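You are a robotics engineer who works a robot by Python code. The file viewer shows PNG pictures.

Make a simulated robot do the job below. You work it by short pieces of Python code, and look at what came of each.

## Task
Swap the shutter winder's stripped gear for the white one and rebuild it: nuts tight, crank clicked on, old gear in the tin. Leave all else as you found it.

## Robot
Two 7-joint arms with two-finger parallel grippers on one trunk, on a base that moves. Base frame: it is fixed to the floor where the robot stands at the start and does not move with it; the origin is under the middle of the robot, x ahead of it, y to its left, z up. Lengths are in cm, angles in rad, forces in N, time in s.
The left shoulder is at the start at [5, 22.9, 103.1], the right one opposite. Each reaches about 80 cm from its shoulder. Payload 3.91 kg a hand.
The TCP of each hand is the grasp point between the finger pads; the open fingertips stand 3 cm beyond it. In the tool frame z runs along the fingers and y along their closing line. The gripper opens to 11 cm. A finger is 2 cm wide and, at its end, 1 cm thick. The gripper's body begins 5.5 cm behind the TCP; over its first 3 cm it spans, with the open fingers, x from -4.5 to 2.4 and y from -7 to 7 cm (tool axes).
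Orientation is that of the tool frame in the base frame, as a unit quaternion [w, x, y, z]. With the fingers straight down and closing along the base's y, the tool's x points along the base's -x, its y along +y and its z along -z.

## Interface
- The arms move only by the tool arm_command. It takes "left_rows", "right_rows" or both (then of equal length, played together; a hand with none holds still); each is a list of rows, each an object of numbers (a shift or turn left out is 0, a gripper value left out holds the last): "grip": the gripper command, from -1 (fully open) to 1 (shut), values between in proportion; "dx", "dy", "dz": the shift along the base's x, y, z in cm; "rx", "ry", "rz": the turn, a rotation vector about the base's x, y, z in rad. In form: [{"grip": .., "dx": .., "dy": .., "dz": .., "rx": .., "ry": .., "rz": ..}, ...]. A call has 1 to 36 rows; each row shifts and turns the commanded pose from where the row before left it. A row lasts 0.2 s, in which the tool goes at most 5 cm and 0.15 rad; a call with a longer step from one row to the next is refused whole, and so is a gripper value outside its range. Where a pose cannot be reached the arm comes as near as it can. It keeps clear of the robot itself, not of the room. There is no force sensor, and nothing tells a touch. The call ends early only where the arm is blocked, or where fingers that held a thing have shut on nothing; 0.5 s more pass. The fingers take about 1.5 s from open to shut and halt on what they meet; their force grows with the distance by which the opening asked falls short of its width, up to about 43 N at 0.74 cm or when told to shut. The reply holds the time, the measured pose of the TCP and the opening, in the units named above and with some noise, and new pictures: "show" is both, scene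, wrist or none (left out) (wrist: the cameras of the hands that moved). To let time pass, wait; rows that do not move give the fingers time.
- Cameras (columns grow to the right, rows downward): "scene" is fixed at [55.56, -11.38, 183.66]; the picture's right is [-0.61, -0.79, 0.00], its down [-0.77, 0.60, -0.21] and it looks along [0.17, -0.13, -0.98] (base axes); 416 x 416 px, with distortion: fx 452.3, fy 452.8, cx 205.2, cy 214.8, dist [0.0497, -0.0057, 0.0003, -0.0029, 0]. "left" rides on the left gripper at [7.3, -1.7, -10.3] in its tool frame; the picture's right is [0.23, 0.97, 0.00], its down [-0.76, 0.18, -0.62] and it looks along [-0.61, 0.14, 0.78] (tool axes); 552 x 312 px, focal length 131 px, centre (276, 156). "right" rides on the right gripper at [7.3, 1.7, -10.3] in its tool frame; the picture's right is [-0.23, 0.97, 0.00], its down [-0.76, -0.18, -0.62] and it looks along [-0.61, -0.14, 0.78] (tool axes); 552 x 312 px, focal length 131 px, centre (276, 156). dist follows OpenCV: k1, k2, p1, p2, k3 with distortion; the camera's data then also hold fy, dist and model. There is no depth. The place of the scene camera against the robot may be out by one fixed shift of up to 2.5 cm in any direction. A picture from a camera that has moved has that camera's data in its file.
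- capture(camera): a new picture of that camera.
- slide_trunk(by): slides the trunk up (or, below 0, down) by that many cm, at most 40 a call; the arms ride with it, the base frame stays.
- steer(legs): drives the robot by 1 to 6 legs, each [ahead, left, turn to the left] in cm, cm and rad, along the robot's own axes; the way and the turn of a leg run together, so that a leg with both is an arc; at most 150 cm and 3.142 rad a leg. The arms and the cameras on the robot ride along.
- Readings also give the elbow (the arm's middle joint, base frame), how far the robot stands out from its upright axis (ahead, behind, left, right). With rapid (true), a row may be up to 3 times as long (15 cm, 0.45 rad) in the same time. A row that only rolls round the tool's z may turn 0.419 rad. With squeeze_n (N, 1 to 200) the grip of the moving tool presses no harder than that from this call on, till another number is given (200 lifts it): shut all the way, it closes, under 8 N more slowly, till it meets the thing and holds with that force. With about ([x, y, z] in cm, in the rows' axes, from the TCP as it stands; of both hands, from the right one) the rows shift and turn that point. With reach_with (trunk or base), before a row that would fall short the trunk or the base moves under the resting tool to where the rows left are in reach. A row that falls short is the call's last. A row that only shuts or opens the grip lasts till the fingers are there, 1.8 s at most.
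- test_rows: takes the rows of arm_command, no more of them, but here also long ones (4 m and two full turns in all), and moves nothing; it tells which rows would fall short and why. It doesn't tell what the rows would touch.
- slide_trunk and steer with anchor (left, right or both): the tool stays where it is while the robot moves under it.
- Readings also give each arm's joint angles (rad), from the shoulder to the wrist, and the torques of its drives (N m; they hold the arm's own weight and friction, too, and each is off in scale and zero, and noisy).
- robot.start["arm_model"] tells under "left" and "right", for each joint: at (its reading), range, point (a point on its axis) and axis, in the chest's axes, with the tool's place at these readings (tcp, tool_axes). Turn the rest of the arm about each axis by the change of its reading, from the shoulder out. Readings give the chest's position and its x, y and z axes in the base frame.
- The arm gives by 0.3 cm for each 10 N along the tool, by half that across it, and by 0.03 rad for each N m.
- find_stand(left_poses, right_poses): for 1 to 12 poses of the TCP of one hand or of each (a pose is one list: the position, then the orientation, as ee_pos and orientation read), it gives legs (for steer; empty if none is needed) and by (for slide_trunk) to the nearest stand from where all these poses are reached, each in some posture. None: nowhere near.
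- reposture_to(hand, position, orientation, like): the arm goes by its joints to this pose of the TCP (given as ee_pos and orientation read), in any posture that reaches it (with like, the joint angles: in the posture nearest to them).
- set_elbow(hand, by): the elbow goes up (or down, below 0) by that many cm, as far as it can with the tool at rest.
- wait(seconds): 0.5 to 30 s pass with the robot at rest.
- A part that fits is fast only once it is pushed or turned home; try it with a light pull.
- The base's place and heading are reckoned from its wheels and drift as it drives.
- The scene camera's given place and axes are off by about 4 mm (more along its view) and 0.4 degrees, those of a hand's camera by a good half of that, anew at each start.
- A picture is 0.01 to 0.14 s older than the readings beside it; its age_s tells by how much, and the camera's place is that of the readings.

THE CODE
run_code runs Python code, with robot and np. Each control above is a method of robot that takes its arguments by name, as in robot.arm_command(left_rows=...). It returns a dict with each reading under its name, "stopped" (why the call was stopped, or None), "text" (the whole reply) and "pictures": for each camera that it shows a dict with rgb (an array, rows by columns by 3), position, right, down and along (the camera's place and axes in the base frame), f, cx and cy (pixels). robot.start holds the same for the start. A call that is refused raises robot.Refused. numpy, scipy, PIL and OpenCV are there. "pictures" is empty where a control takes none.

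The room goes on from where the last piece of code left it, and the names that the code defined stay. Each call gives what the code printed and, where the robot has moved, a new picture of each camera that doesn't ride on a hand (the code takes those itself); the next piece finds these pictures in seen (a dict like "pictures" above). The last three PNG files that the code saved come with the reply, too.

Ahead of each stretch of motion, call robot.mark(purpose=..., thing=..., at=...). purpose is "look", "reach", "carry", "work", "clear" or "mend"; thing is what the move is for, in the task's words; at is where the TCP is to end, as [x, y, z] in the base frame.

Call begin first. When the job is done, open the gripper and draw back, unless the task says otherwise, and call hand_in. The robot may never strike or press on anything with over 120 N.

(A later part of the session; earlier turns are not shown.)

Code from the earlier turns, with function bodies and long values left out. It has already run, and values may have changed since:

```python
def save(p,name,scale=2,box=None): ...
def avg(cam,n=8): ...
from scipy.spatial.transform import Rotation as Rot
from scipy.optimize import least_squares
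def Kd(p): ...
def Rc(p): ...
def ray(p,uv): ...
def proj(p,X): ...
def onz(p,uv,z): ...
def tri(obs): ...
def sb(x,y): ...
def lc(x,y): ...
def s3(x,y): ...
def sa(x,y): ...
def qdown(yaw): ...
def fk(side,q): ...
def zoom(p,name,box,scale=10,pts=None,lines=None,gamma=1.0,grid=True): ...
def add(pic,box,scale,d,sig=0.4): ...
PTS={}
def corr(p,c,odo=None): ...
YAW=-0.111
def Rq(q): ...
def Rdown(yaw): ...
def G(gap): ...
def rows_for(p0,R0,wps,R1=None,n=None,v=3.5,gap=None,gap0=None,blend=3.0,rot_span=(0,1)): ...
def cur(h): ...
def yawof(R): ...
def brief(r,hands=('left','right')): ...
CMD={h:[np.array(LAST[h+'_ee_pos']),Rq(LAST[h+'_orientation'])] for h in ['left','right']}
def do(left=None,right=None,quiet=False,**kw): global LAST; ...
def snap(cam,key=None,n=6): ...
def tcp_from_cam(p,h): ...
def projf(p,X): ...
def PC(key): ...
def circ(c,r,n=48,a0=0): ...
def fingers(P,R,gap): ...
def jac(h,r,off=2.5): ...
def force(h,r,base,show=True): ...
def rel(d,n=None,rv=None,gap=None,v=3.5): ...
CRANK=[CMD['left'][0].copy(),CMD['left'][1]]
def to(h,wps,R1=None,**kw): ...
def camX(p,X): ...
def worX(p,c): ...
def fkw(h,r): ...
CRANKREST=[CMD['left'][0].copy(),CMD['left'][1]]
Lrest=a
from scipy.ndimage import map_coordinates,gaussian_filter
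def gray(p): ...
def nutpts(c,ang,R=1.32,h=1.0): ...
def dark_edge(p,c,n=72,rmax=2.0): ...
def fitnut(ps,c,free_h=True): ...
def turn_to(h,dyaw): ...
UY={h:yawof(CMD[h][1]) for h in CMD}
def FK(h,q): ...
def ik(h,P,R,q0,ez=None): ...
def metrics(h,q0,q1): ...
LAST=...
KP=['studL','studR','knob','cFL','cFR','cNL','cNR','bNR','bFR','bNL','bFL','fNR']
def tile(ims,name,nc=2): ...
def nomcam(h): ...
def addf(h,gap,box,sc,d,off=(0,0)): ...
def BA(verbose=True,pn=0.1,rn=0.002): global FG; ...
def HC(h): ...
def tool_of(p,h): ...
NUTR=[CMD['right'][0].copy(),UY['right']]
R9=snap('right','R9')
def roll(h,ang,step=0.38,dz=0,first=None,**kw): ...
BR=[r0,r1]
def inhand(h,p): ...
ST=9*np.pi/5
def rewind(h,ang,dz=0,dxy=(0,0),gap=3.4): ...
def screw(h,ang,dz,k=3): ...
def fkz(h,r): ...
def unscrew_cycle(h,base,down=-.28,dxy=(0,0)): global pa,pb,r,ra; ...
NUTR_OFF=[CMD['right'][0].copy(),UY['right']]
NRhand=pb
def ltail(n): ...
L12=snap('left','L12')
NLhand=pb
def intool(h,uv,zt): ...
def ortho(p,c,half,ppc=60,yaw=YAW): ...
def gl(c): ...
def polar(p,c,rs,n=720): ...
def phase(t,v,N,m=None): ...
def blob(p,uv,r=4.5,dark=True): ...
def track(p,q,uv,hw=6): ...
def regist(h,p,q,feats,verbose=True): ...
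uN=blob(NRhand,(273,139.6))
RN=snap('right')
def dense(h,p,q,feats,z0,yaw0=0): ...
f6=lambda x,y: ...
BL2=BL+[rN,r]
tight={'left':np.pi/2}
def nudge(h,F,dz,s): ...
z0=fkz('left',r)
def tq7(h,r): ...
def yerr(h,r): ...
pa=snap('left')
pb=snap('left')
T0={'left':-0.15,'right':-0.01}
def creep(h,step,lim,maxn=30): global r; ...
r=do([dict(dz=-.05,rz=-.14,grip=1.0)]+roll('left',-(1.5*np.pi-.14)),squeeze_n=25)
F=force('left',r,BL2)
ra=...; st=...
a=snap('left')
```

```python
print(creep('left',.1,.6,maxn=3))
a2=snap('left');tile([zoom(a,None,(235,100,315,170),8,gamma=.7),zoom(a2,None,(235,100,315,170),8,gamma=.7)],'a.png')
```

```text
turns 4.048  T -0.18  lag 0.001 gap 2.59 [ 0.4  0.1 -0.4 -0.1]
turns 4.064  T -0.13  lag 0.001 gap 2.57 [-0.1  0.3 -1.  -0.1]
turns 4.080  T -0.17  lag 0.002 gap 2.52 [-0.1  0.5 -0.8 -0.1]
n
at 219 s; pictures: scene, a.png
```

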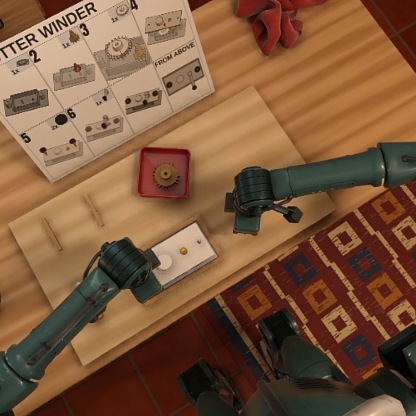

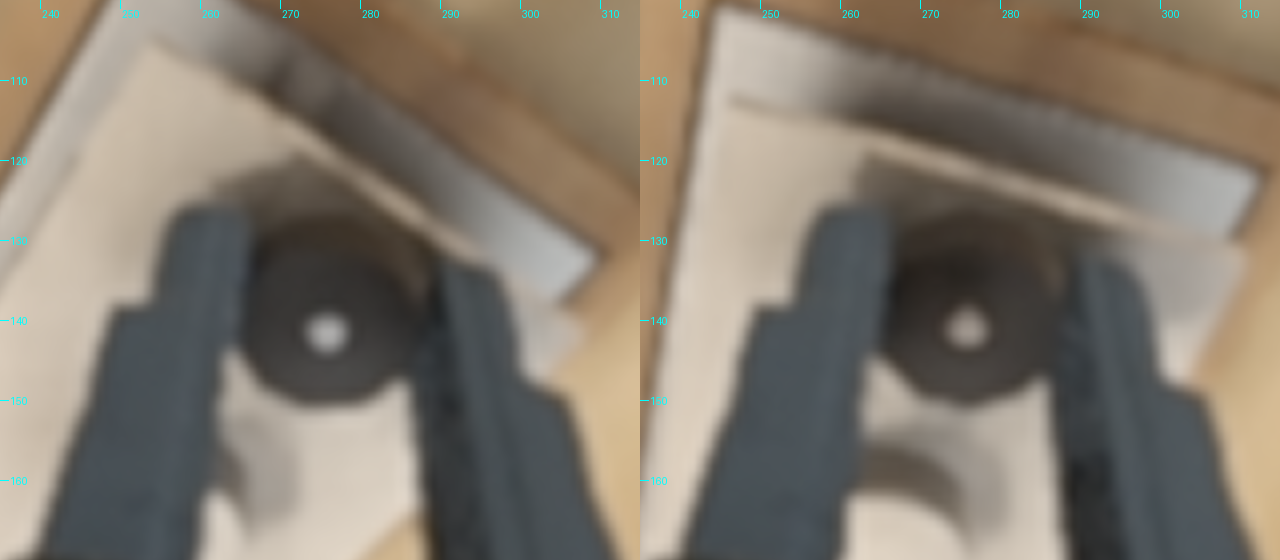

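```python
def nut_angle(h,p,zt=2.05):
    H=inhand(h,p);g=gray(H);c0=np.array([0,0,zt]);T=np.radians(np.arange(122,239,2.));E=[]
    for t in T:
        rs=np.linspace(.9,1.8,91);uv=projf(H,c0+np.c_[rs*np.cos(t),rs*np.sin(t),0*rs]);v=map_coordinates(g,[uv[:,1],uv[:,0]],order=3);i=np.argmax(np.gradient(v))
        if v[-1]-v[0]>45 and 3<i<87: E.append([rs[i]*np.cos(t),rs[i]*np.sin(t)])
    E=np.array(E);best=None
    def res(x):
        d=E-x[1:3];a=np.arctan2(d[:,1],d[:,0]);w=(a-x[0])%(np.pi/5)-np.pi/10;return np.r_[np.linalg.norm(d,axis=1)*np.cos(w)-x[3],(x[3]-1.22)*.5]
    for a0 in np.arange(0,.62,.08):
        s=least_squares(res,[a0,0,0,1.22])
        if best is None or s.cost<best.cost: best=s
    return round(best.x[0]%(np.pi/5),3),len(E),round(np.sqrt(np.mean(best.fun**2)),4)
print([nut_angle('left',p) for p in [L12,NLhand,pb,a,a2]])
r=do([{'grip':1.0}]+roll('left',-.36,step=.12),squeeze_n=200);tight['left']+=.36;force('left',r,BL2)
a3=snap('left');print(nut_angle('left',a3))
tile([zoom(a2,None,(235,100,315,170),8,gamma=.7),zoom(a3,None,(235,100,315,170),8,gamma=.7)],'a.png')
```

```text
[(np.float64(0.028), 48, np.float64(0.0116)), (np.float64(0.595), 47, np.float64(0.0128)), (np.float64(0.617), 48, np.float64(0.0115)), (np.float64(0.001), 49, np.float64(0.0101)), (np.float64(0.354), 49, np.float64(0.0067))]
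t 220.1 stopped None
left [69.59, -6.3, 95.89] yaw -1.967 z [-0.002 -0.001] gap 2.46 
   q [1.506, 0.541, -1.613, 1.834, 1.499, -1.513, -0.553] tq [19.63, 0.51, 6.29, 1.14, -0.34, -0.06, -0.56] elb [62.72, 22.76, 116.85]
cmd [array([69.55 , -6.301, 95.96 ])] chest [26.37, -10.08, 118.68]
  force by hand (x,y,z,Tz): [ 0.18  0.43 -0.73 -0.41]
(np.float64(0.334), 45, np.float64(0.0083))
at 220 s; pictures: scene, a.png
```

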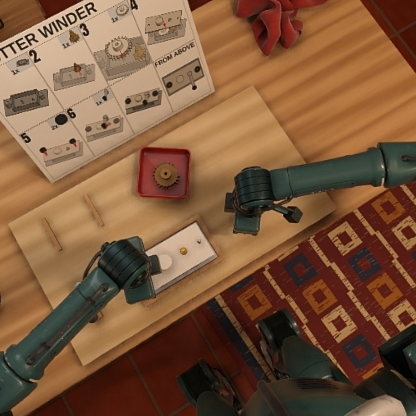

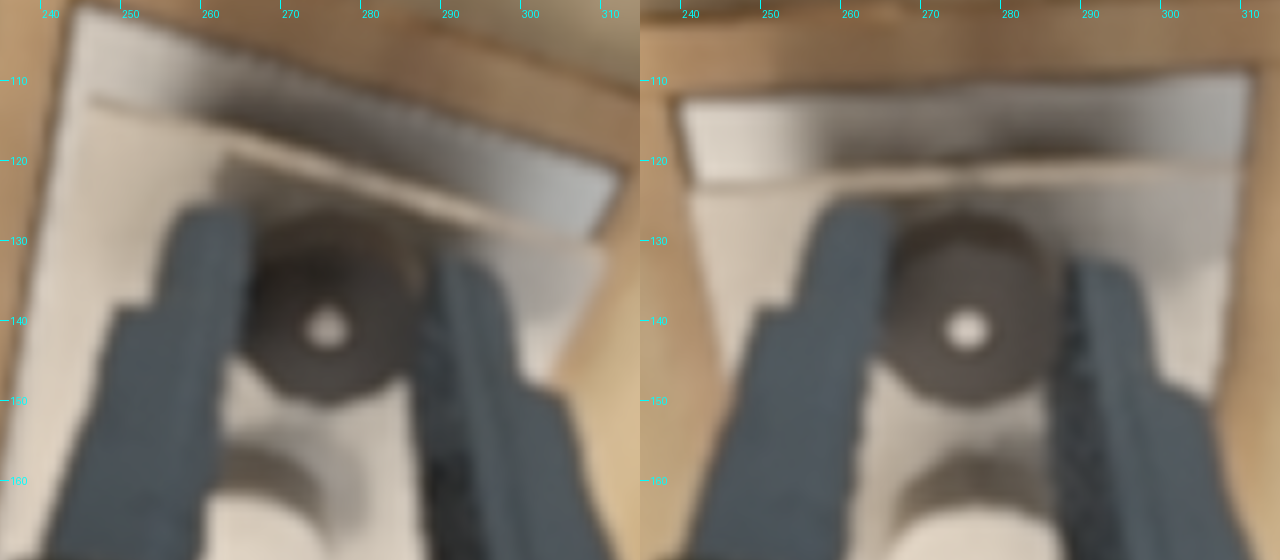

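```python
def snug(h,step=.12,lim=.7,maxn=6):
    global r
    a0=nut_angle(h,snap(h))[0]
    for i in range(maxn):
        r=do(**{h:roll(h,-step)},quiet=True);tight[h]+=step;T=abs(tq7(h,r)-T0[h]);a1=nut_angle(h,snap(h))[0]
        slip=-((a1-a0+np.pi/10)%(np.pi/5)-np.pi/10);a0=a1
        print('turns %.3f T %.2f lag %.3f gap %.2f slip %.3f ang %.3f'%(tight[h]/2/np.pi,T,yerr(h,r),r[h+'_finger_gap'],slip,a1),np.round(force(h,r,BL2 if h=='left' else BR,False),1))
        if T>lim or slip>.6*step or r['stopped']: break
snug('left',maxn=4)
a4=snap('left');tile([zoom(a3,None,(235,100,315,170),8,gamma=.7),zoom(a4,None,(235,100,315,170),8,gamma=.7)],'a.png')
```

```text
turns 4.157 T 0.54 lag 0.013 gap 2.49 slip 0.010 ang 0.326 [ 0.   0.1 -0.4 -0.5]
turns 4.176 T 0.60 lag 0.019 gap 2.49 slip 0.058 ang 0.268 [-0.2 -0.1  0.2 -0.6]
turns 4.195 T 0.73 lag 0.018 gap 2.51 slip 0.060 ang 0.208 [ 0.1 -0.3 -0.1 -0.7]
at 222 s; pictures: scene, a.png
```

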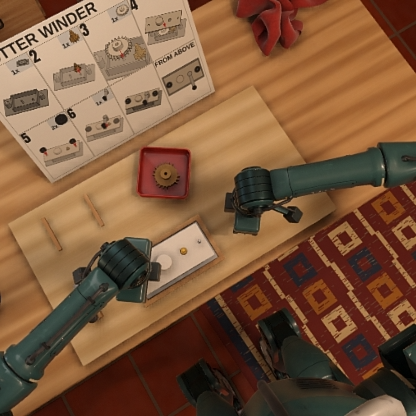

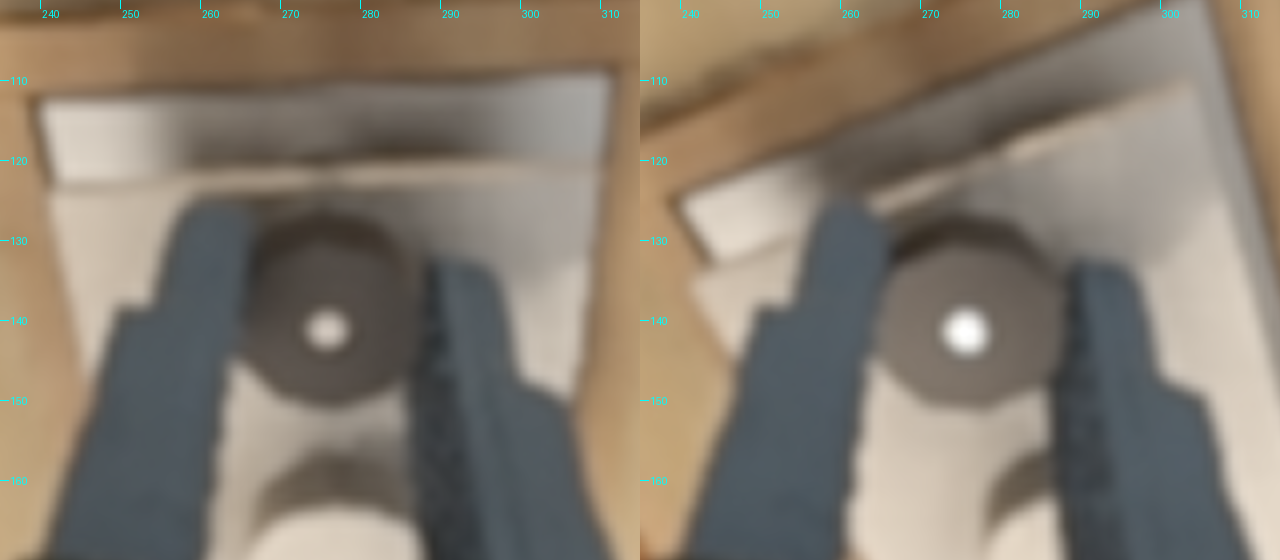

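```python
robot.mark(purpose='carry',thing='right nut',at=[float(x) for x in NUTR_OFF[0]])
p=CMD['left'][0];t=CRANKREST[0]
lr=[dict(dz=0.,grip=G(3.6)),dict(dz=0.)]+rows_for(p,None,[[p[0],p[1],100.2],[t[0],t[1],100.2],[t[0],t[1],96.2]],[0,0,YAW-UY['left']],n=22,blend=2,rot_span=(.04,.98));UY['left']=YAW
p=CMD['right'][0];t=NUTR_OFF[0]
rr=[dict(dz=0.)]*9+rows_for(p,None,[[p[0],p[1],99.2],[t[0],t[1],99.2],[t[0],t[1],97.6]],[0,0,NUTR_OFF[1]-UY['right']],n=15,blend=1.6,rot_span=(.5,.98));UY['right']=NUTR_OFF[1]
print(max(abs(w.get('rz',0)) for w in lr));tt=robot.test_rows(left_rows=lr,right_rows=rr)['text'];print(tt);assert 'every row' in tt
r=do(lr,rr);rN=r
RN1=snap('right',n=10);print(blob(RN1,(273,139.6)),uN);L20=snap('left')
tile([zoom(NRhand,None,(225,65,345,170),6),zoom(RN1,None,(225,65,345,170),6)],'a.png');save(L20,'b.png',2.5)
```

```text
0.14361272651391496
every row is in reach
t 227.4 stopped None
left [75.9, 5.49, 96.14] yaw -0.114 z [-0.002  0.   ] gap 3.59 
   q [1.52, 0.806, -1.606, 1.726, 1.527, -1.506, 0.923] tq [19.11, 0.92, 6.87, 0.74, -0.12, 0.06, -0.21] elb [59.01, 30.39, 117.33]
right [68.1, -19.4, 97.56] yaw 0.902 z [-0.001  0.002] gap 2.57 
   q [1.607, 0.4, -1.672, 1.761, -1.552, 1.477, -2.801] tq [14.24, -0.83, 4.32, -0.07, -0.01, -0.03, 0.02] elb [56.39, -47.02, 119.33]
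cmd [array([75.921,  5.508, 96.2  ]), array([ 68.074, -19.379,  97.6  ])] chest [26.31, -10.27, 118.44]
[272.755 139.73 ] [273.032 140.039]
at 240 s; pictures: scene, a.png, b.png
```

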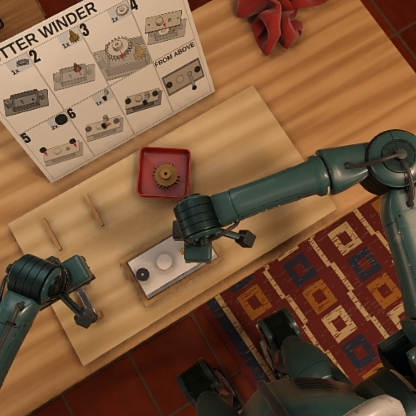

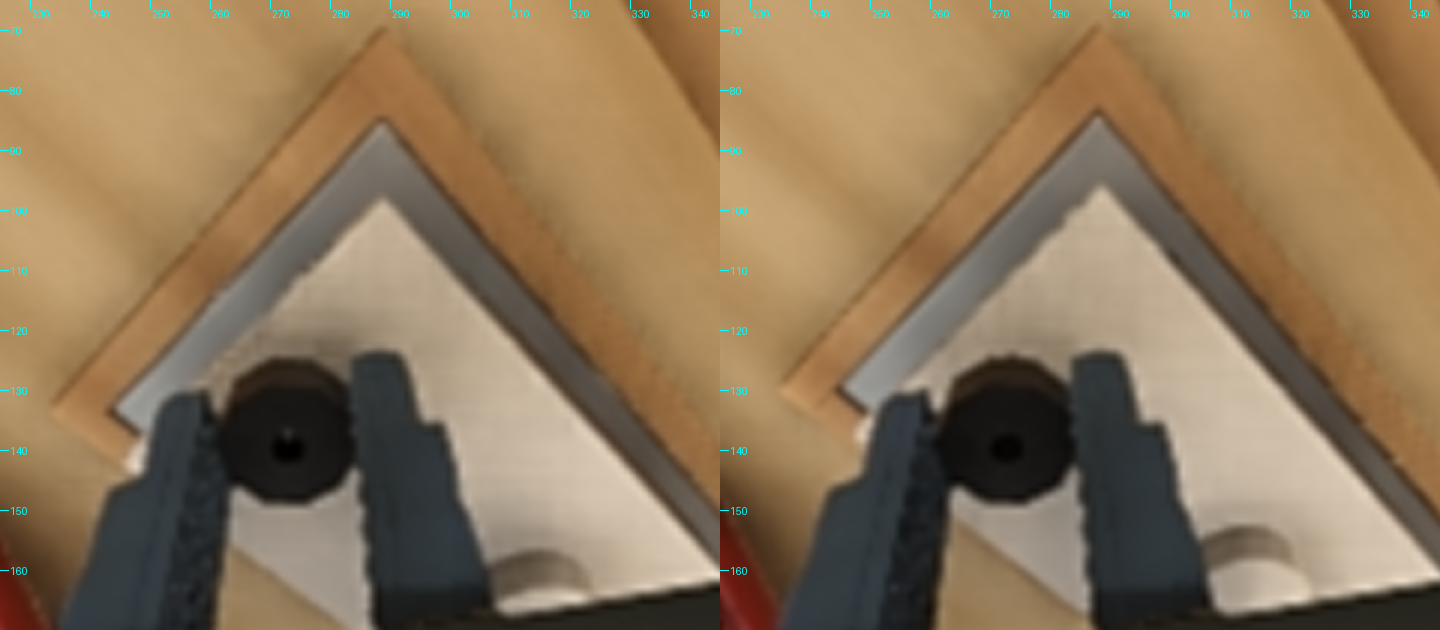

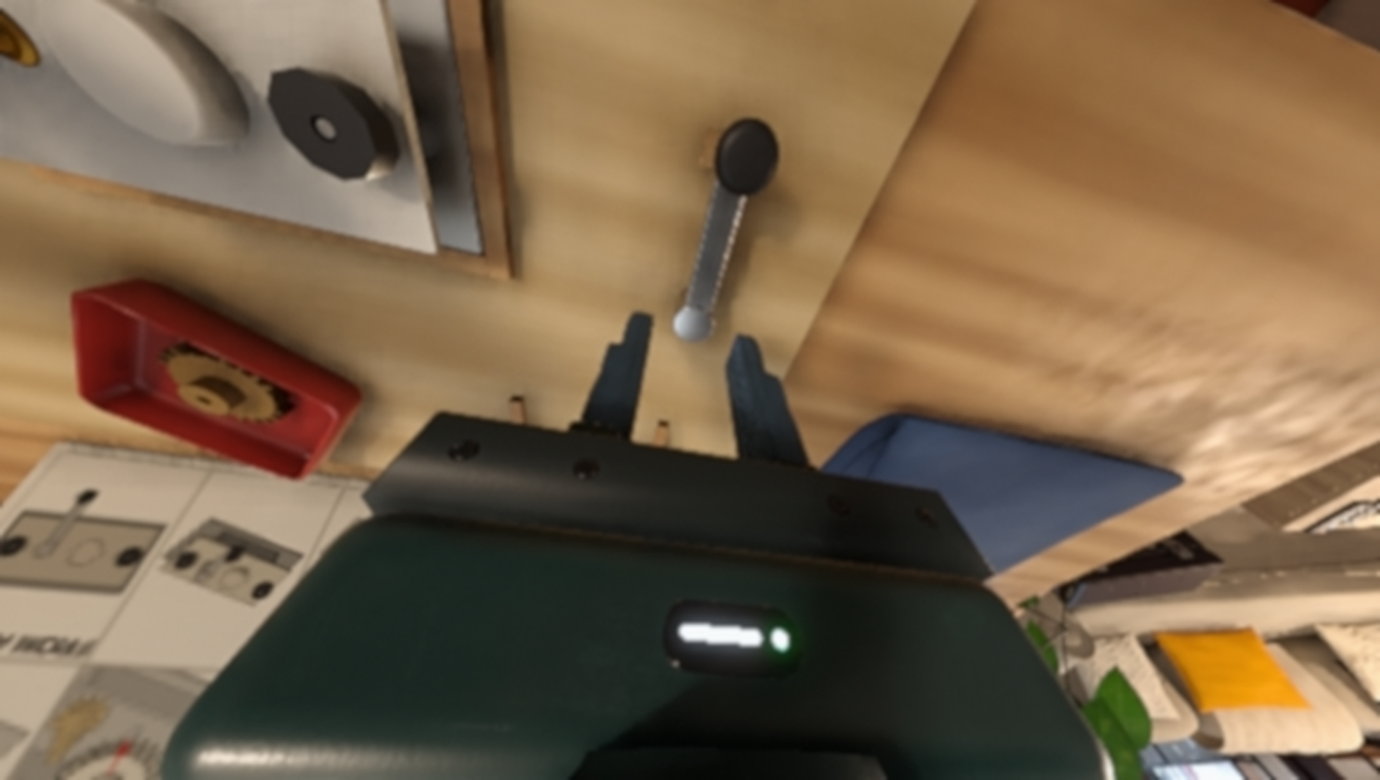

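```python
RN2=snap('right',n=2);print(blob(RN2,(273,139.6)),uN,[nut_angle('right',p,2.0) for p in [NRhand,RN,RN1,RN2]])
f6=lambda x,y:(225+x/6,65+y/6)
x=dense('right',NRhand,RN2,[(f6(381,122),6.8,5),(f6(114,413),6.8,3),(f6(520,272),6.8,3),(f6(680,462),6.8,3),(f6(240,272),6.8,3)],-1.093)
tile([zoom(NRhand,None,(245,110,305,160),8,gamma=.7),zoom(RN1,None,(245,110,305,160),8,gamma=.7),zoom(RN2,None,(245,110,305,160),8,gamma=.7)],'a.png',3)
```

```text
[272.752 139.732] [273.032 140.039] [(np.float64(0.592), 46, np.float64(0.0084)), (np.float64(0.607), 41, np.float64(0.0096)), (np.float64(0.59), 46, np.float64(0.0114)), (np.float64(0.601), 46, np.float64(0.0135))]
hand shift (tool) [ 0.077  0.023 -1.184 -0.007 -0.    -0.001] cost 28.41325916818366
at 246 s; pictures: a.png
```

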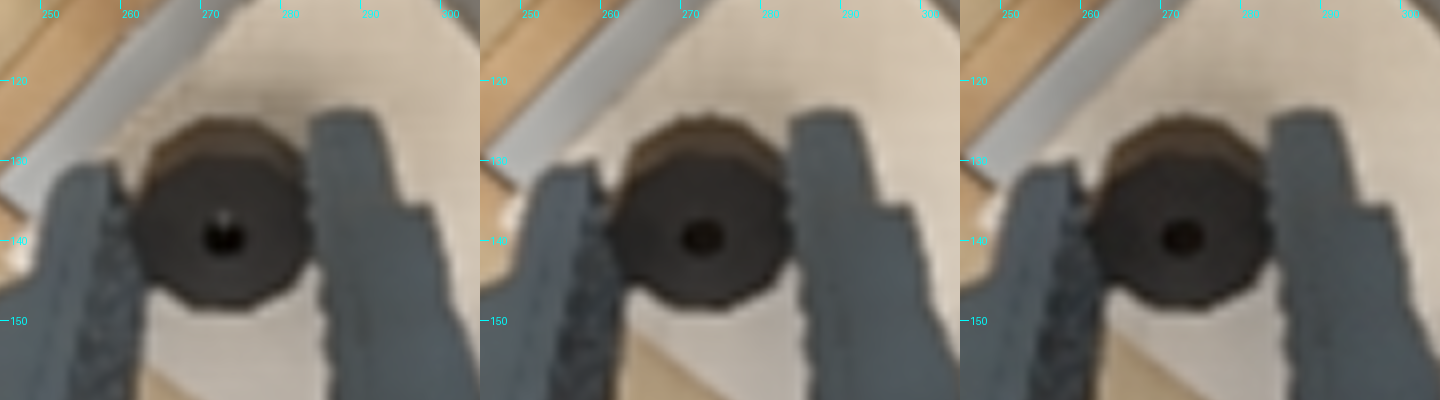

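```python
L21=snap('left',n=1)
robot.mark(purpose='work',thing='right nut',at=[float(x_) for x_ in NUTR[0]])
c=-CMD['right'][1].apply([x[0],x[1],0]);print(c)
BR=BR+[rN]
r=do(right=rel([c+[0,0,-.1],c+[0,0,-.75]],n=4));F=force('right',r,BR)
if F[2]>-4:
    r=do(right=rel([0,0,-.75],n=3));F=force('right',r,BR)
    for i in range(3):
        if F[2]<-3: break
        r=do(right=[dict(dz=-.13)],quiet=True);F=force('right',r,BR)
print(CMD['right'][0])
a=snap('right',n=1)
tile([zoom(a,None,(235,100,315,170),6),zoom(L20,None,(95,15,175,85),6),zoom(L21,None,(95,15,175,85),6)],'a.png',3)
```

```text
[ 0.065  0.046 -0.   ]
t 252.1 stopped None
right [68.08, -19.32, 96.78] yaw 0.902 z [-0.001  0.002] gap 2.57 
   q [1.593, 0.396, -1.682, 1.756, -1.567, 1.466, -2.801] tq [14.49, 0.36, 4.48, 0.43, -0.01, -0.08, 0.03] elb [56.49, -46.97, 118.88]
cmd [array([ 68.139, -19.332,  96.85 ])] chest [26.32, -10.27, 118.43]
  force by hand (x,y,z,Tz): [-0.19 -0.02  0.61 -0.01]
t 253.4 stopped None
right [68.1, -19.27, 96.12] yaw 0.902 z [-0.001  0.002] gap 2.57 
   q [1.583, 0.393, -1.689, 1.752, -1.58, 1.457, -2.801] tq [13.49, -0.37, 4.02, 0.25, -0.12, -0.45, 0.03] elb [56.62, -47.09, 118.48]
cmd [array([ 68.139, -19.332,  96.1  ])] chest [26.31, -10.29, 118.44]
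  force by hand (x,y,z,Tz): [ 0.86  1.58 -2.43 -0.01]
  force by hand (x,y,z,Tz): [ 0.42  1.38 -4.52  0.04]
[ 68.139 -19.332  95.97 ]
at 256 s; pictures: scene, a.png
```

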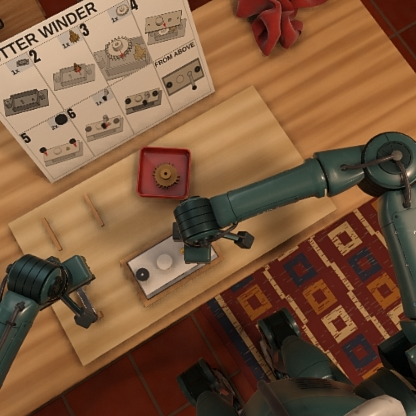

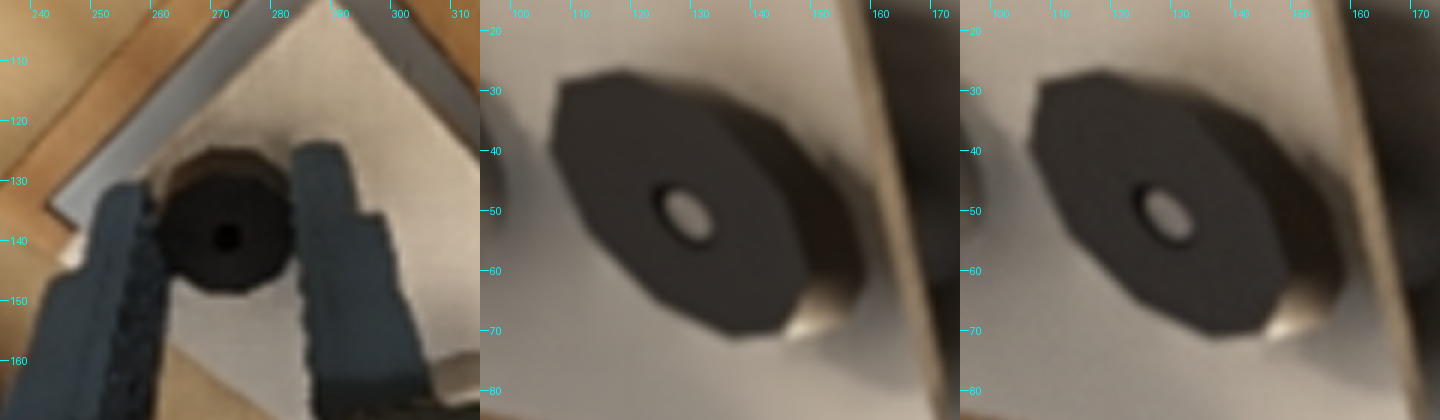

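```python
r=do(right=roll('right',-np.pi/2,first=[.12,.2],step=.3));F=force('right',r,BR)
assert np.abs(F[:3]).max()<14
r=do(right=nudge('right',F,-.03,-1)+roll('right',-(ST-np.pi/2-.14)));F=force('right',r,BR);tight['right']=ST;z0=fkz('right',r)
r=do(right=[dict(dz=.2),dict(dz=.18)]);F=force('right',r,BR);print(z0,fkz('right',r))
if F[2]>3.5:
    ra=rewind('right',ST-np.pi/10,96.09-CMD['right'][0][2],NUTR_OFF[0][:2]+[.03,.02]-CMD['right'][0][:2]);force('right',ra,BR)
    r=screw('right',-(ST-np.pi/10),-.07,k=2);tight['right']+=ST-np.pi/10;F=force('right',r,BR)
pb=snap('right',n=1);zoom(pb,'a.png',(235,100,315,170),8,gamma=.7)
```

```text
t 262.0 stopped None
right [68.12, -19.45, 96.12] yaw -0.660 z [0. 0.] gap 2.57 
   q [1.571, 0.396, -1.679, 1.754, -1.592, 1.464, -1.239] tq [12.52, -2.68, 4.1, 0.82, 0.11, -1.3, 0.02] elb [56.54, -46.91, 118.16]
cmd [array([ 68.139, -19.332,  95.97 ])] chest [26.26, -10.25, 118.6]
  force by hand (x,y,z,Tz): [ 0.98  5.98 -5.07  0.04]
t 265.4 stopped None
right [68.04, -19.29, 95.92] yaw 1.537 z [0.    0.003] gap 2.57 
   q [1.564, 0.396, -1.669, 1.752, -1.592, 1.473, 2.848] tq [13.65, 0.58, 3.75, -1.39, -0.4, 0.34, 0.02] elb [56.41, -46.9, 118.3]
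cmd [array([ 68.125, -19.422,  95.94 ])] chest [26.21, -10.25, 118.41]
  force by hand (x,y,z,Tz): [ 1.63 -2.14 -1.62 -0.07]
t 266.4 stopped None
right [68.05, -19.3, 95.92] yaw 1.534 z [0.    0.003] gap 2.57 
   q [1.566, 0.396, -1.669, 1.754, -1.592, 1.473, 2.85] tq [16.94, 1.98, 4.97, -0.28, -0.39, 0.6, 0.01] elb [56.41, -46.9, 118.3]
cmd [array([ 68.125, -19.422,  96.32 ])] chest [26.25, -10.25, 118.39]
  force by hand (x,y,z,Tz): [ 0.58 -3.79  5.02 -0.  ]
[ 68.015 -19.408  96.05 ] [ 68.03  -19.383  96.085]
t 271.4 stopped None
right [68.04, -19.42, 96.12] yaw 0.595 z [0.003 0.003] gap 2.47 
   q [1.571, 0.4, -1.677, 1.759, -1.593, 1.463, -2.491] tq [14.64, -0.7, 4.55, 0.31, 0.11, -0.06, 0.0] elb [56.58, -47.12, 118.59]
cmd [array([ 68.104, -19.359,  96.09 ])] chest [26.23, -10.21, 118.54]
  force by hand (x,y,z,Tz): [-0.6   0.37  0.9   0.02]
t 275.5 stopped None
right [68.12, -19.45, 95.88] yaw 1.526 z [0. 0.] gap 2.47 
   q [1.56, 0.4, -1.665, 1.758, -1.6, 1.473, 2.855] tq [13.74, -1.59, 4.69, 1.0, 0.42, 0.04, 0.01] elb [56.43, -47.17, 117.97]
cmd [array([ 68.104, -19.359,  96.02 ])] chest [26.51, -10.21, 118.45]
  force by hand (x,y,z,Tz): [-2.36  0.86  1.09  0.05]
at 277 s; pictures: scene, a.png
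```

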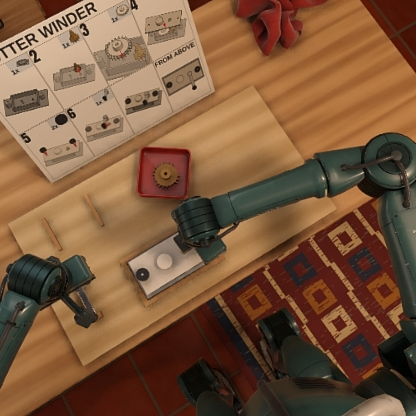

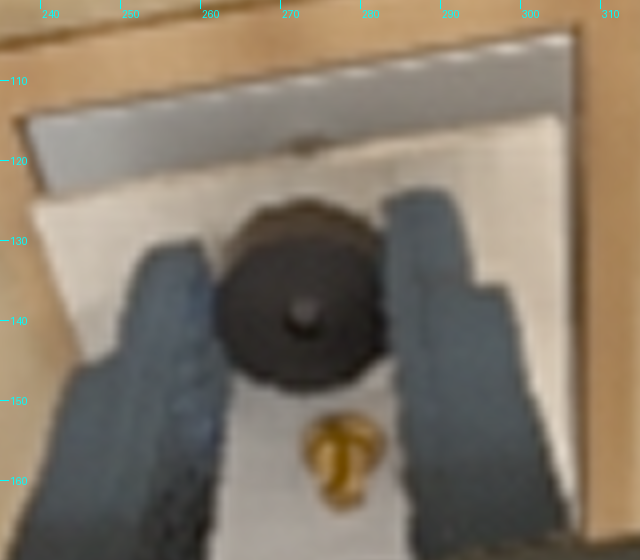

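```python
for i in range(2):
    ra=rewind('right',ST,0);force('right',ra,BR)
    r=screw('right',-ST,-.075,k=2);tight['right']+=ST;F=force('right',r,BR);assert np.abs(F[:3]).max()<12 and abs(F[3])<.25 and r['right_finger_gap']<2.52
ra=rewind('right',8*np.pi/5,-.02);force('right',ra,BR)
s=3.92*2*np.pi-tight['right']
r=do(right=roll('right',-s));tight['right']+=s;F=force('right',r,BR)
for i in range(14):
    T=abs(tq7('right',r)-T0['right'])
    if T>.64 or r['right_finger_gap']>2.54 or r['right_joint angles'][6]>2.7: break
    s=.3 if T<.2 else (.18 if T<.42 else .12)
    r=do(right=roll('right',-s),quiet=True);tight['right']+=s
    print('turns %.3f T %.2f lag %.3f gap %.2f'%(tight['right']/2/np.pi,tq7('right',r)-T0['right'],yerr('right',r),r['right_finger_gap']),np.round(force('right',r,BR,False),1))
pb=snap('right',n=1);tile([zoom(R9,None,(235,100,315,170),8,gamma=.7),zoom(pb,None,(235,100,315,170),8,gamma=.7)],'a.png')
```

```text
t 285.9 stopped None
right [68.12, -19.4, 95.84] yaw 0.904 z [0.    0.004] gap 2.47 
   q [1.569, 0.398, -1.679, 1.756, -1.592, 1.461, -2.803] tq [14.73, -1.49, 4.32, 0.62, 0.27, -0.05, 0.01] elb [56.58, -47.12, 118.28]
cmd [array([ 68.104, -19.359,  96.02 ])] chest [26.32, -10.17, 118.56]
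  force by hand (x,y,z,Tz): [-1.4   0.76  0.69  0.04]
t 289.7 stopped None
right [67.99, -19.26, 95.87] yaw 1.534 z [-0.004  0.002] gap 2.47 
   q [1.555, 0.396, -1.665, 1.752, -1.6, 1.475, 2.85] tq [14.01, 0.06, 4.59, 0.32, 0.0, 0.08, 0.03] elb [56.56, -46.97, 117.91]
cmd [array([ 68.104, -19.359,  95.945])] chest [26.31, -10.16, 118.51]
  force by hand (x,y,z,Tz): [-0.46 -0.39  0.74 -0.01]
t 294.4 stopped None
right [67.99, -19.28, 95.89] yaw 0.909 z [-0.001  0.002] gap 2.46 
   q [1.58, 0.396, -1.695, 1.756, -1.585, 1.449, -2.806] tq [14.41, -0.02, 4.4, 0.1, 0.03, 0.07, 0.01] elb [56.52, -47.3, 118.6]
cmd [array([ 68.104, -19.359,  95.945])] chest [26.31, -10.16, 118.6]
  force by hand (x,y,z,Tz): [-0.37 -0.44  0.64 -0.01]
t 298.2 stopped None
right [68.0, -19.38, 95.85] yaw 1.537 z [-0.003  0.003] gap 2.49 
   q [1.552, 0.398, -1.662, 1.754, -1.604, 1.477, 2.85] tq [14.21, 0.17, 4.49, 0.09, -0.02, 0.09, 0.0] elb [56.43, -46.88, 117.82]
cmd [array([ 68.104, -19.359,  95.87 ])] chest [26.35, -10.18, 118.49]
  force by hand (x,y,z,Tz): [-0.22 -0.58  0.66  0.  ]
t 302.4 stopped None
right [67.97, -19.41, 95.84] yaw 0.277 z [-0.     0.002] gap 2.47 
   q [1.569, 0.398, -1.682, 1.758, -1.595, 1.457, -2.171] tq [14.52, -0.49, 4.61, 0.39, 0.15, -0.13, 0.01] elb [56.52, -47.15, 118.11]
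cmd [array([ 68.104, -19.359,  95.85 ])] chest [26.35, -10.19, 118.53]
  force by hand (x,y,z,Tz): [-0.66  0.61  0.86  0.  ]
t 304.3 stopped None
right [68.0, -19.37, 95.8] yaw -2.053 z [-0.002 -0.001] gap 2.46 
   q [1.56, 0.394, -1.674, 1.754, -1.6, 1.47, 0.155] tq [14.29, -0.16, 4.71, 0.25, 0.04, -0.13, 0.02] elb [56.57, -46.74, 117.99]
cmd [array([ 68.104, -19.359,  95.85 ])] chest [26.36, -10.12, 118.46]
  force by hand (x,y,z,Tz): [-0.19  0.45  0.74 -0.01]
turns 3.968 T 0.04 lag -0.001 gap 2.46 [-0.8 -0.8  1.3  0. ]
turns 4.015 T 0.06 lag -0.003 gap 2.46 [-0.4 -0.3  2.8 -0. ]
turns 4.063 T 0.23 lag 0.006 gap 2.46 [ 0.5  0.2  2.8 -0.2]
turns 4.092 T 0.36 lag 0.012 gap 2.46 [-0.3 -0.7  5.2 -0.3]
turns 4.121 T 0.44 lag 0.016 gap 2.47 [ 0.1 -0.1  5.  -0.4]
turns 4.140 T 0.52 lag 0.019 gap 2.48 [-0.2 -0.7  6.1 -0.5]
turns 4.159 T 0.49 lag 0.014 gap 2.51 [-1.9  1.6  3.1 -0.4]
turns 4.178 T 0.40 lag 0.015 gap 2.57 [-0.3  0.1  3.2 -0.4]
at 310 s; pictures: scene, a.png
```

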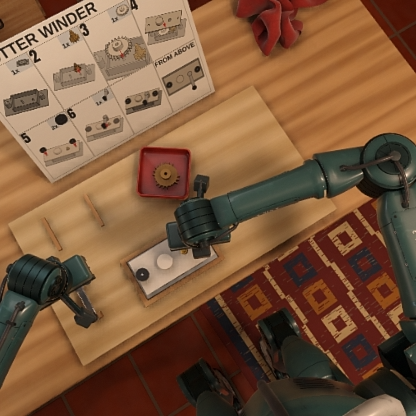

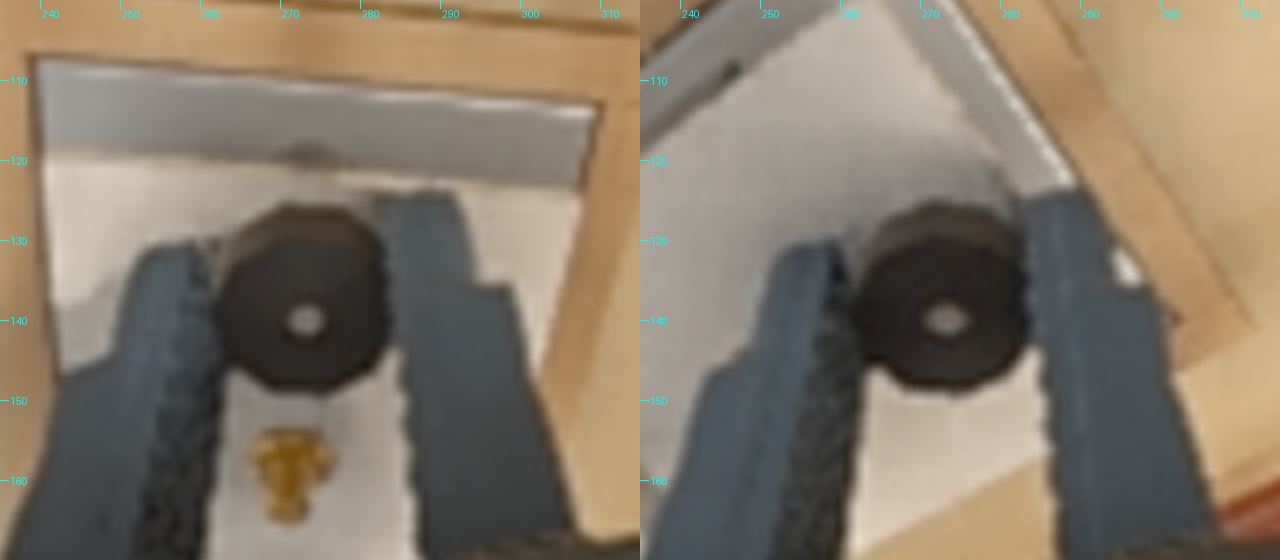

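```python
k=intool('left',(693/2.5-.5,324/2.5-.5),4.3);print(k)
t=np.array([65.5,-36.5,103.]);print(projf(HC('right'),CMD['right'][1].inv().apply(PTS['hub']-[0,0,2.6]-t)))
robot.mark(purpose='reach',thing='crank',at=[float(x_) for x_ in CRANKREST[0]])
p=CMD['right'][0]
rr=[dict(dz=0.,grip=G(3.6)),dict(dz=0.)]+rows_for(p,None,[[p[0],p[1],101],t],n=10,blend=2.5)
d=CMD['left'][1].apply([k[0]-.15,k[1],0]);d[2]=-2.62;print(d)
assert np.abs(d[:2]).max()<.3
r0=do([dict(dz=0.)]*7+rel([[d[0],d[1],-.6],d],n=5),rr)
r1=do([{'grip':1.0}]);force('left',r1,r0)
LK=snap('left',n=2);RK=snap('right',n=1)
tile([zoom(PC('L3'),None,(240,35,340,165),7),zoom(LK,None,(240,35,340,165),7)],'a.png');save(RK,'b.png',2.5)
print([track(PC('L3'),LK,uv,hw) for uv,hw in [((276,141),7),((302,50),9),((291,68),6),((313,62),6)]])
```

```text
[0.289 0.026 4.3  ]
[[196.029 167.731]]
[-0.135  0.042 -2.62 ]
t 313.3 stopped None
left [75.8, 5.48, 93.55] yaw -0.116 z [-0.002 -0.002] gap 3.59 
   q [1.475, 0.805, -1.62, 1.721, 1.489, -1.464, 0.923] tq [19.28, 1.42, 6.51, 0.47, -0.13, -0.02, -0.15] elb [59.02, 29.99, 115.77]
right [65.45, -36.52, 103.04] yaw 2.616 z [ 0.002 -0.001] gap 3.56 
   q [1.693, 0.925, -1.595, 1.969, -1.477, 1.611, 1.457] tq [11.8, -0.7, 4.16, -0.28, -0.06, -0.11, -0.01] elb [45.76, -59.29, 120.49]
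cmd [array([75.786,  5.549, 93.58 ]), array([ 65.5, -36.5, 103. ])] chest [26.32, -10.14, 118.19]
t 314.1 stopped None
left [75.81, 5.49, 93.56] yaw -0.114 z [-0.002 -0.002] gap 1.83 
   q [1.475, 0.805, -1.62, 1.721, 1.489, -1.464, 0.923] tq [18.98, 1.01, 6.98, 1.16, -0.07, 0.02, -0.19] elb [59.02, 29.99, 115.77]
cmd [array([75.786,  5.549, 93.58 ])] chest [26.32, -10.14, 118.19]
  force by hand (x,y,z,Tz): [-0.51 -0.66  0.78 -0.09]
[(array([-0.565, -2.184]), np.float64(0.3787704210932645)), (array([-0.347,  5.013]), np.float64(0.2863589956681178)), (array([-0.012,  4.165]), np.float64(0.1625689791393707)), (array([0.429, 4.493]), np.float64(0.08933385621334483))]
at 314 s; pictures: scene, a.png, b.png
```

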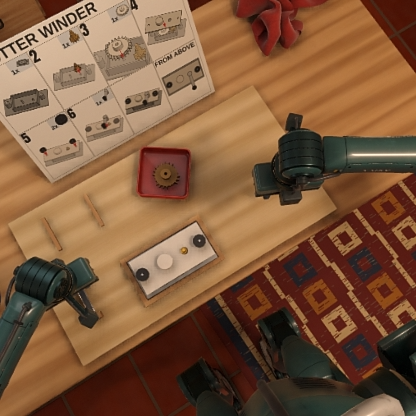

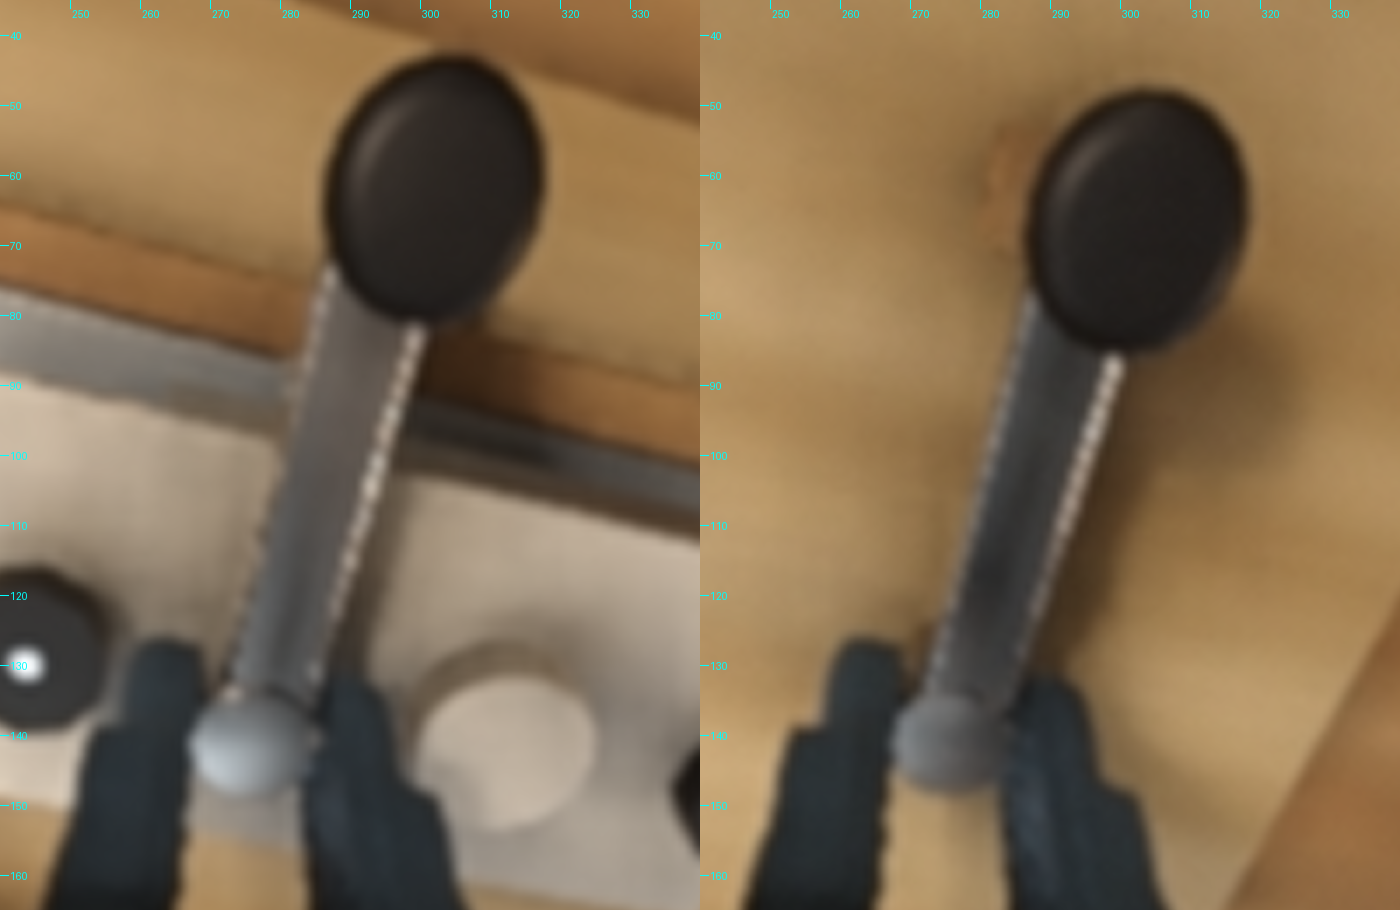

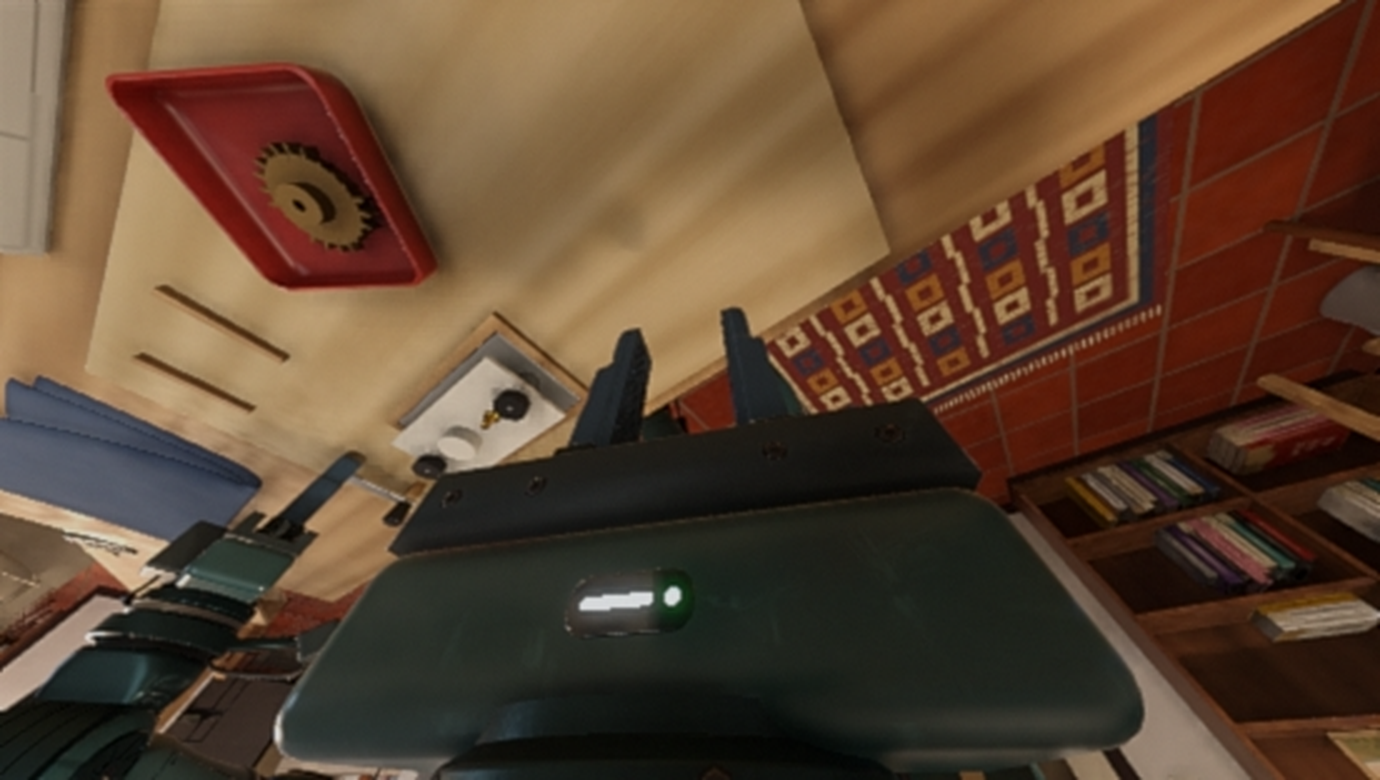

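```python
LK=snap('left',n=8)
def rim(h,p,c,r0,r1,angs,chan=None,sign=1):
    H=HC(h);A=np.asarray(p['rgb'],float);g=A.mean(2) if chan is None else chan(A);E=[]
    for t in np.radians(angs):
        rs=np.linspace(r0,r1,121);uv=projf(H,np.array(c)+np.c_[rs*np.cos(t),rs*np.sin(t),0*rs]);v=map_coordinates(g,[uv[:,1],uv[:,0]],order=3);i=np.argmax(sign*np.gradient(v))
        if 2<i<118: E.append([c[0]+rs[i]*np.cos(t),c[1]+rs[i]*np.sin(t)])
    return np.array(E)
def cfit(E,r=None):
    s=least_squares(lambda x:np.linalg.norm(E-x[:2],axis=1)-(x[2] if r is None else r),np.r_[E.mean(0)+([.9,0] if r else [0,0]),1],loss='soft_l1',f_scale=.02);return s.x
for nm,p in [('L3',PC('L3')),('L4',PC('L4')),('L5',PC('L5')),('L6',PC('L6')),('rest',Lrest),('now',LK)]:
    kx=cfit(rim('left',p,[7.2,0,0.15],.6,1.5,np.arange(-135,136,5.)))
    hx=cfit(rim('left',p,[.2,0,1.75],.6,1.5,np.arange(145,216,5.),chan=lambda A:A[...,0]-A[...,2]),.95)
    print(nm,kx,hx[:2])
```

```text
L3 [7.215 0.015 1.016] [ 0.136 -0.068]
L4 [7.218 0.014 1.016] [ 0.119 -0.027]
L5 [7.211 0.015 1.019] [ 0.158 -0.019]
L6 [7.21  0.016 1.021] [ 0.146 -0.004]
rest [7.17  0.035 1.032] [0.136 0.014]
now [6.985 0.126 1.045] [ 0.143 -0.021]
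at 314 s; pictures: none, as the robot has not moved
```

```python
BK=[r0,r1]
Rinc=Rot.from_rotvec([0,.06,.009]);b0_=np.array([.195,0,4.3]);b1_=np.array([.23,0,4.49])
Rn=CRANK[1]*Rinc.inv();Pn=CRANK[0]+CRANK[1].apply(b0_)-Rn.apply(b1_);print(Pn)
robot.mark(purpose='carry',thing='crank',at=[float(x_) for x_ in Pn])
p=CMD['left'][0]
rows=to('left',[[p[0]+.15,p[1],101],[Pn[0],Pn[1],101.8],Pn+[0,0,1.7]],Rn,n=16,blend=2.0,rot_span=(.03,.5))
tt=robot.test_rows(left_rows=rows)['text'];assert 'every row' in tt
r=do(rows);rK=r
LK1=snap('left','LK1',n=8);RK1=snap('right')
for nm,p in [('now',LK1)]:
    print(cfit(rim('left',p,[7.1,0,0.15],.6,1.5,np.arange(-135,136,5.))),cfit(rim('left',p,[.2,0,1.75],.6,1.5,np.arange(145,216,5.),chan=lambda A:A[...,0]-A[...,2]),.95))
zoom(LK1,'a.png',(200,20,400,200),6,pts=[PTS[k] for k in KP])
H=PTS['hub']+[0,0,1.7];K=PTS['ck']+[0,0,1.7]
zoom(RK1,'b.png',(150,120,260,210),12,lines=[circ(H,1),circ(H-[0,0,2.6],1),circ(K,1)],pts=[PTS[k] for k in KP])
```

```text
[ 68.195 -15.729  97.396]
t 317.7 stopped None
left [68.38, -15.88, 99.12] yaw -0.106 z [ 0.062 -0.009] gap 1.83 
   q [1.573, 0.255, -1.588, 1.7, 1.51, -1.543, 1.456] tq [20.64, 0.97, 6.83, 0.35, -0.19, 0.08, -0.19] elb [65.1, 13.98, 118.45]
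cmd [array([ 68.195, -15.729,  99.096])] chest [26.28, -10.21, 118.49]
[6.989 0.123 1.04 ] [ 0.107 -0.056  1.   ]
at 318 s; pictures: scene, a.png, b.png
```

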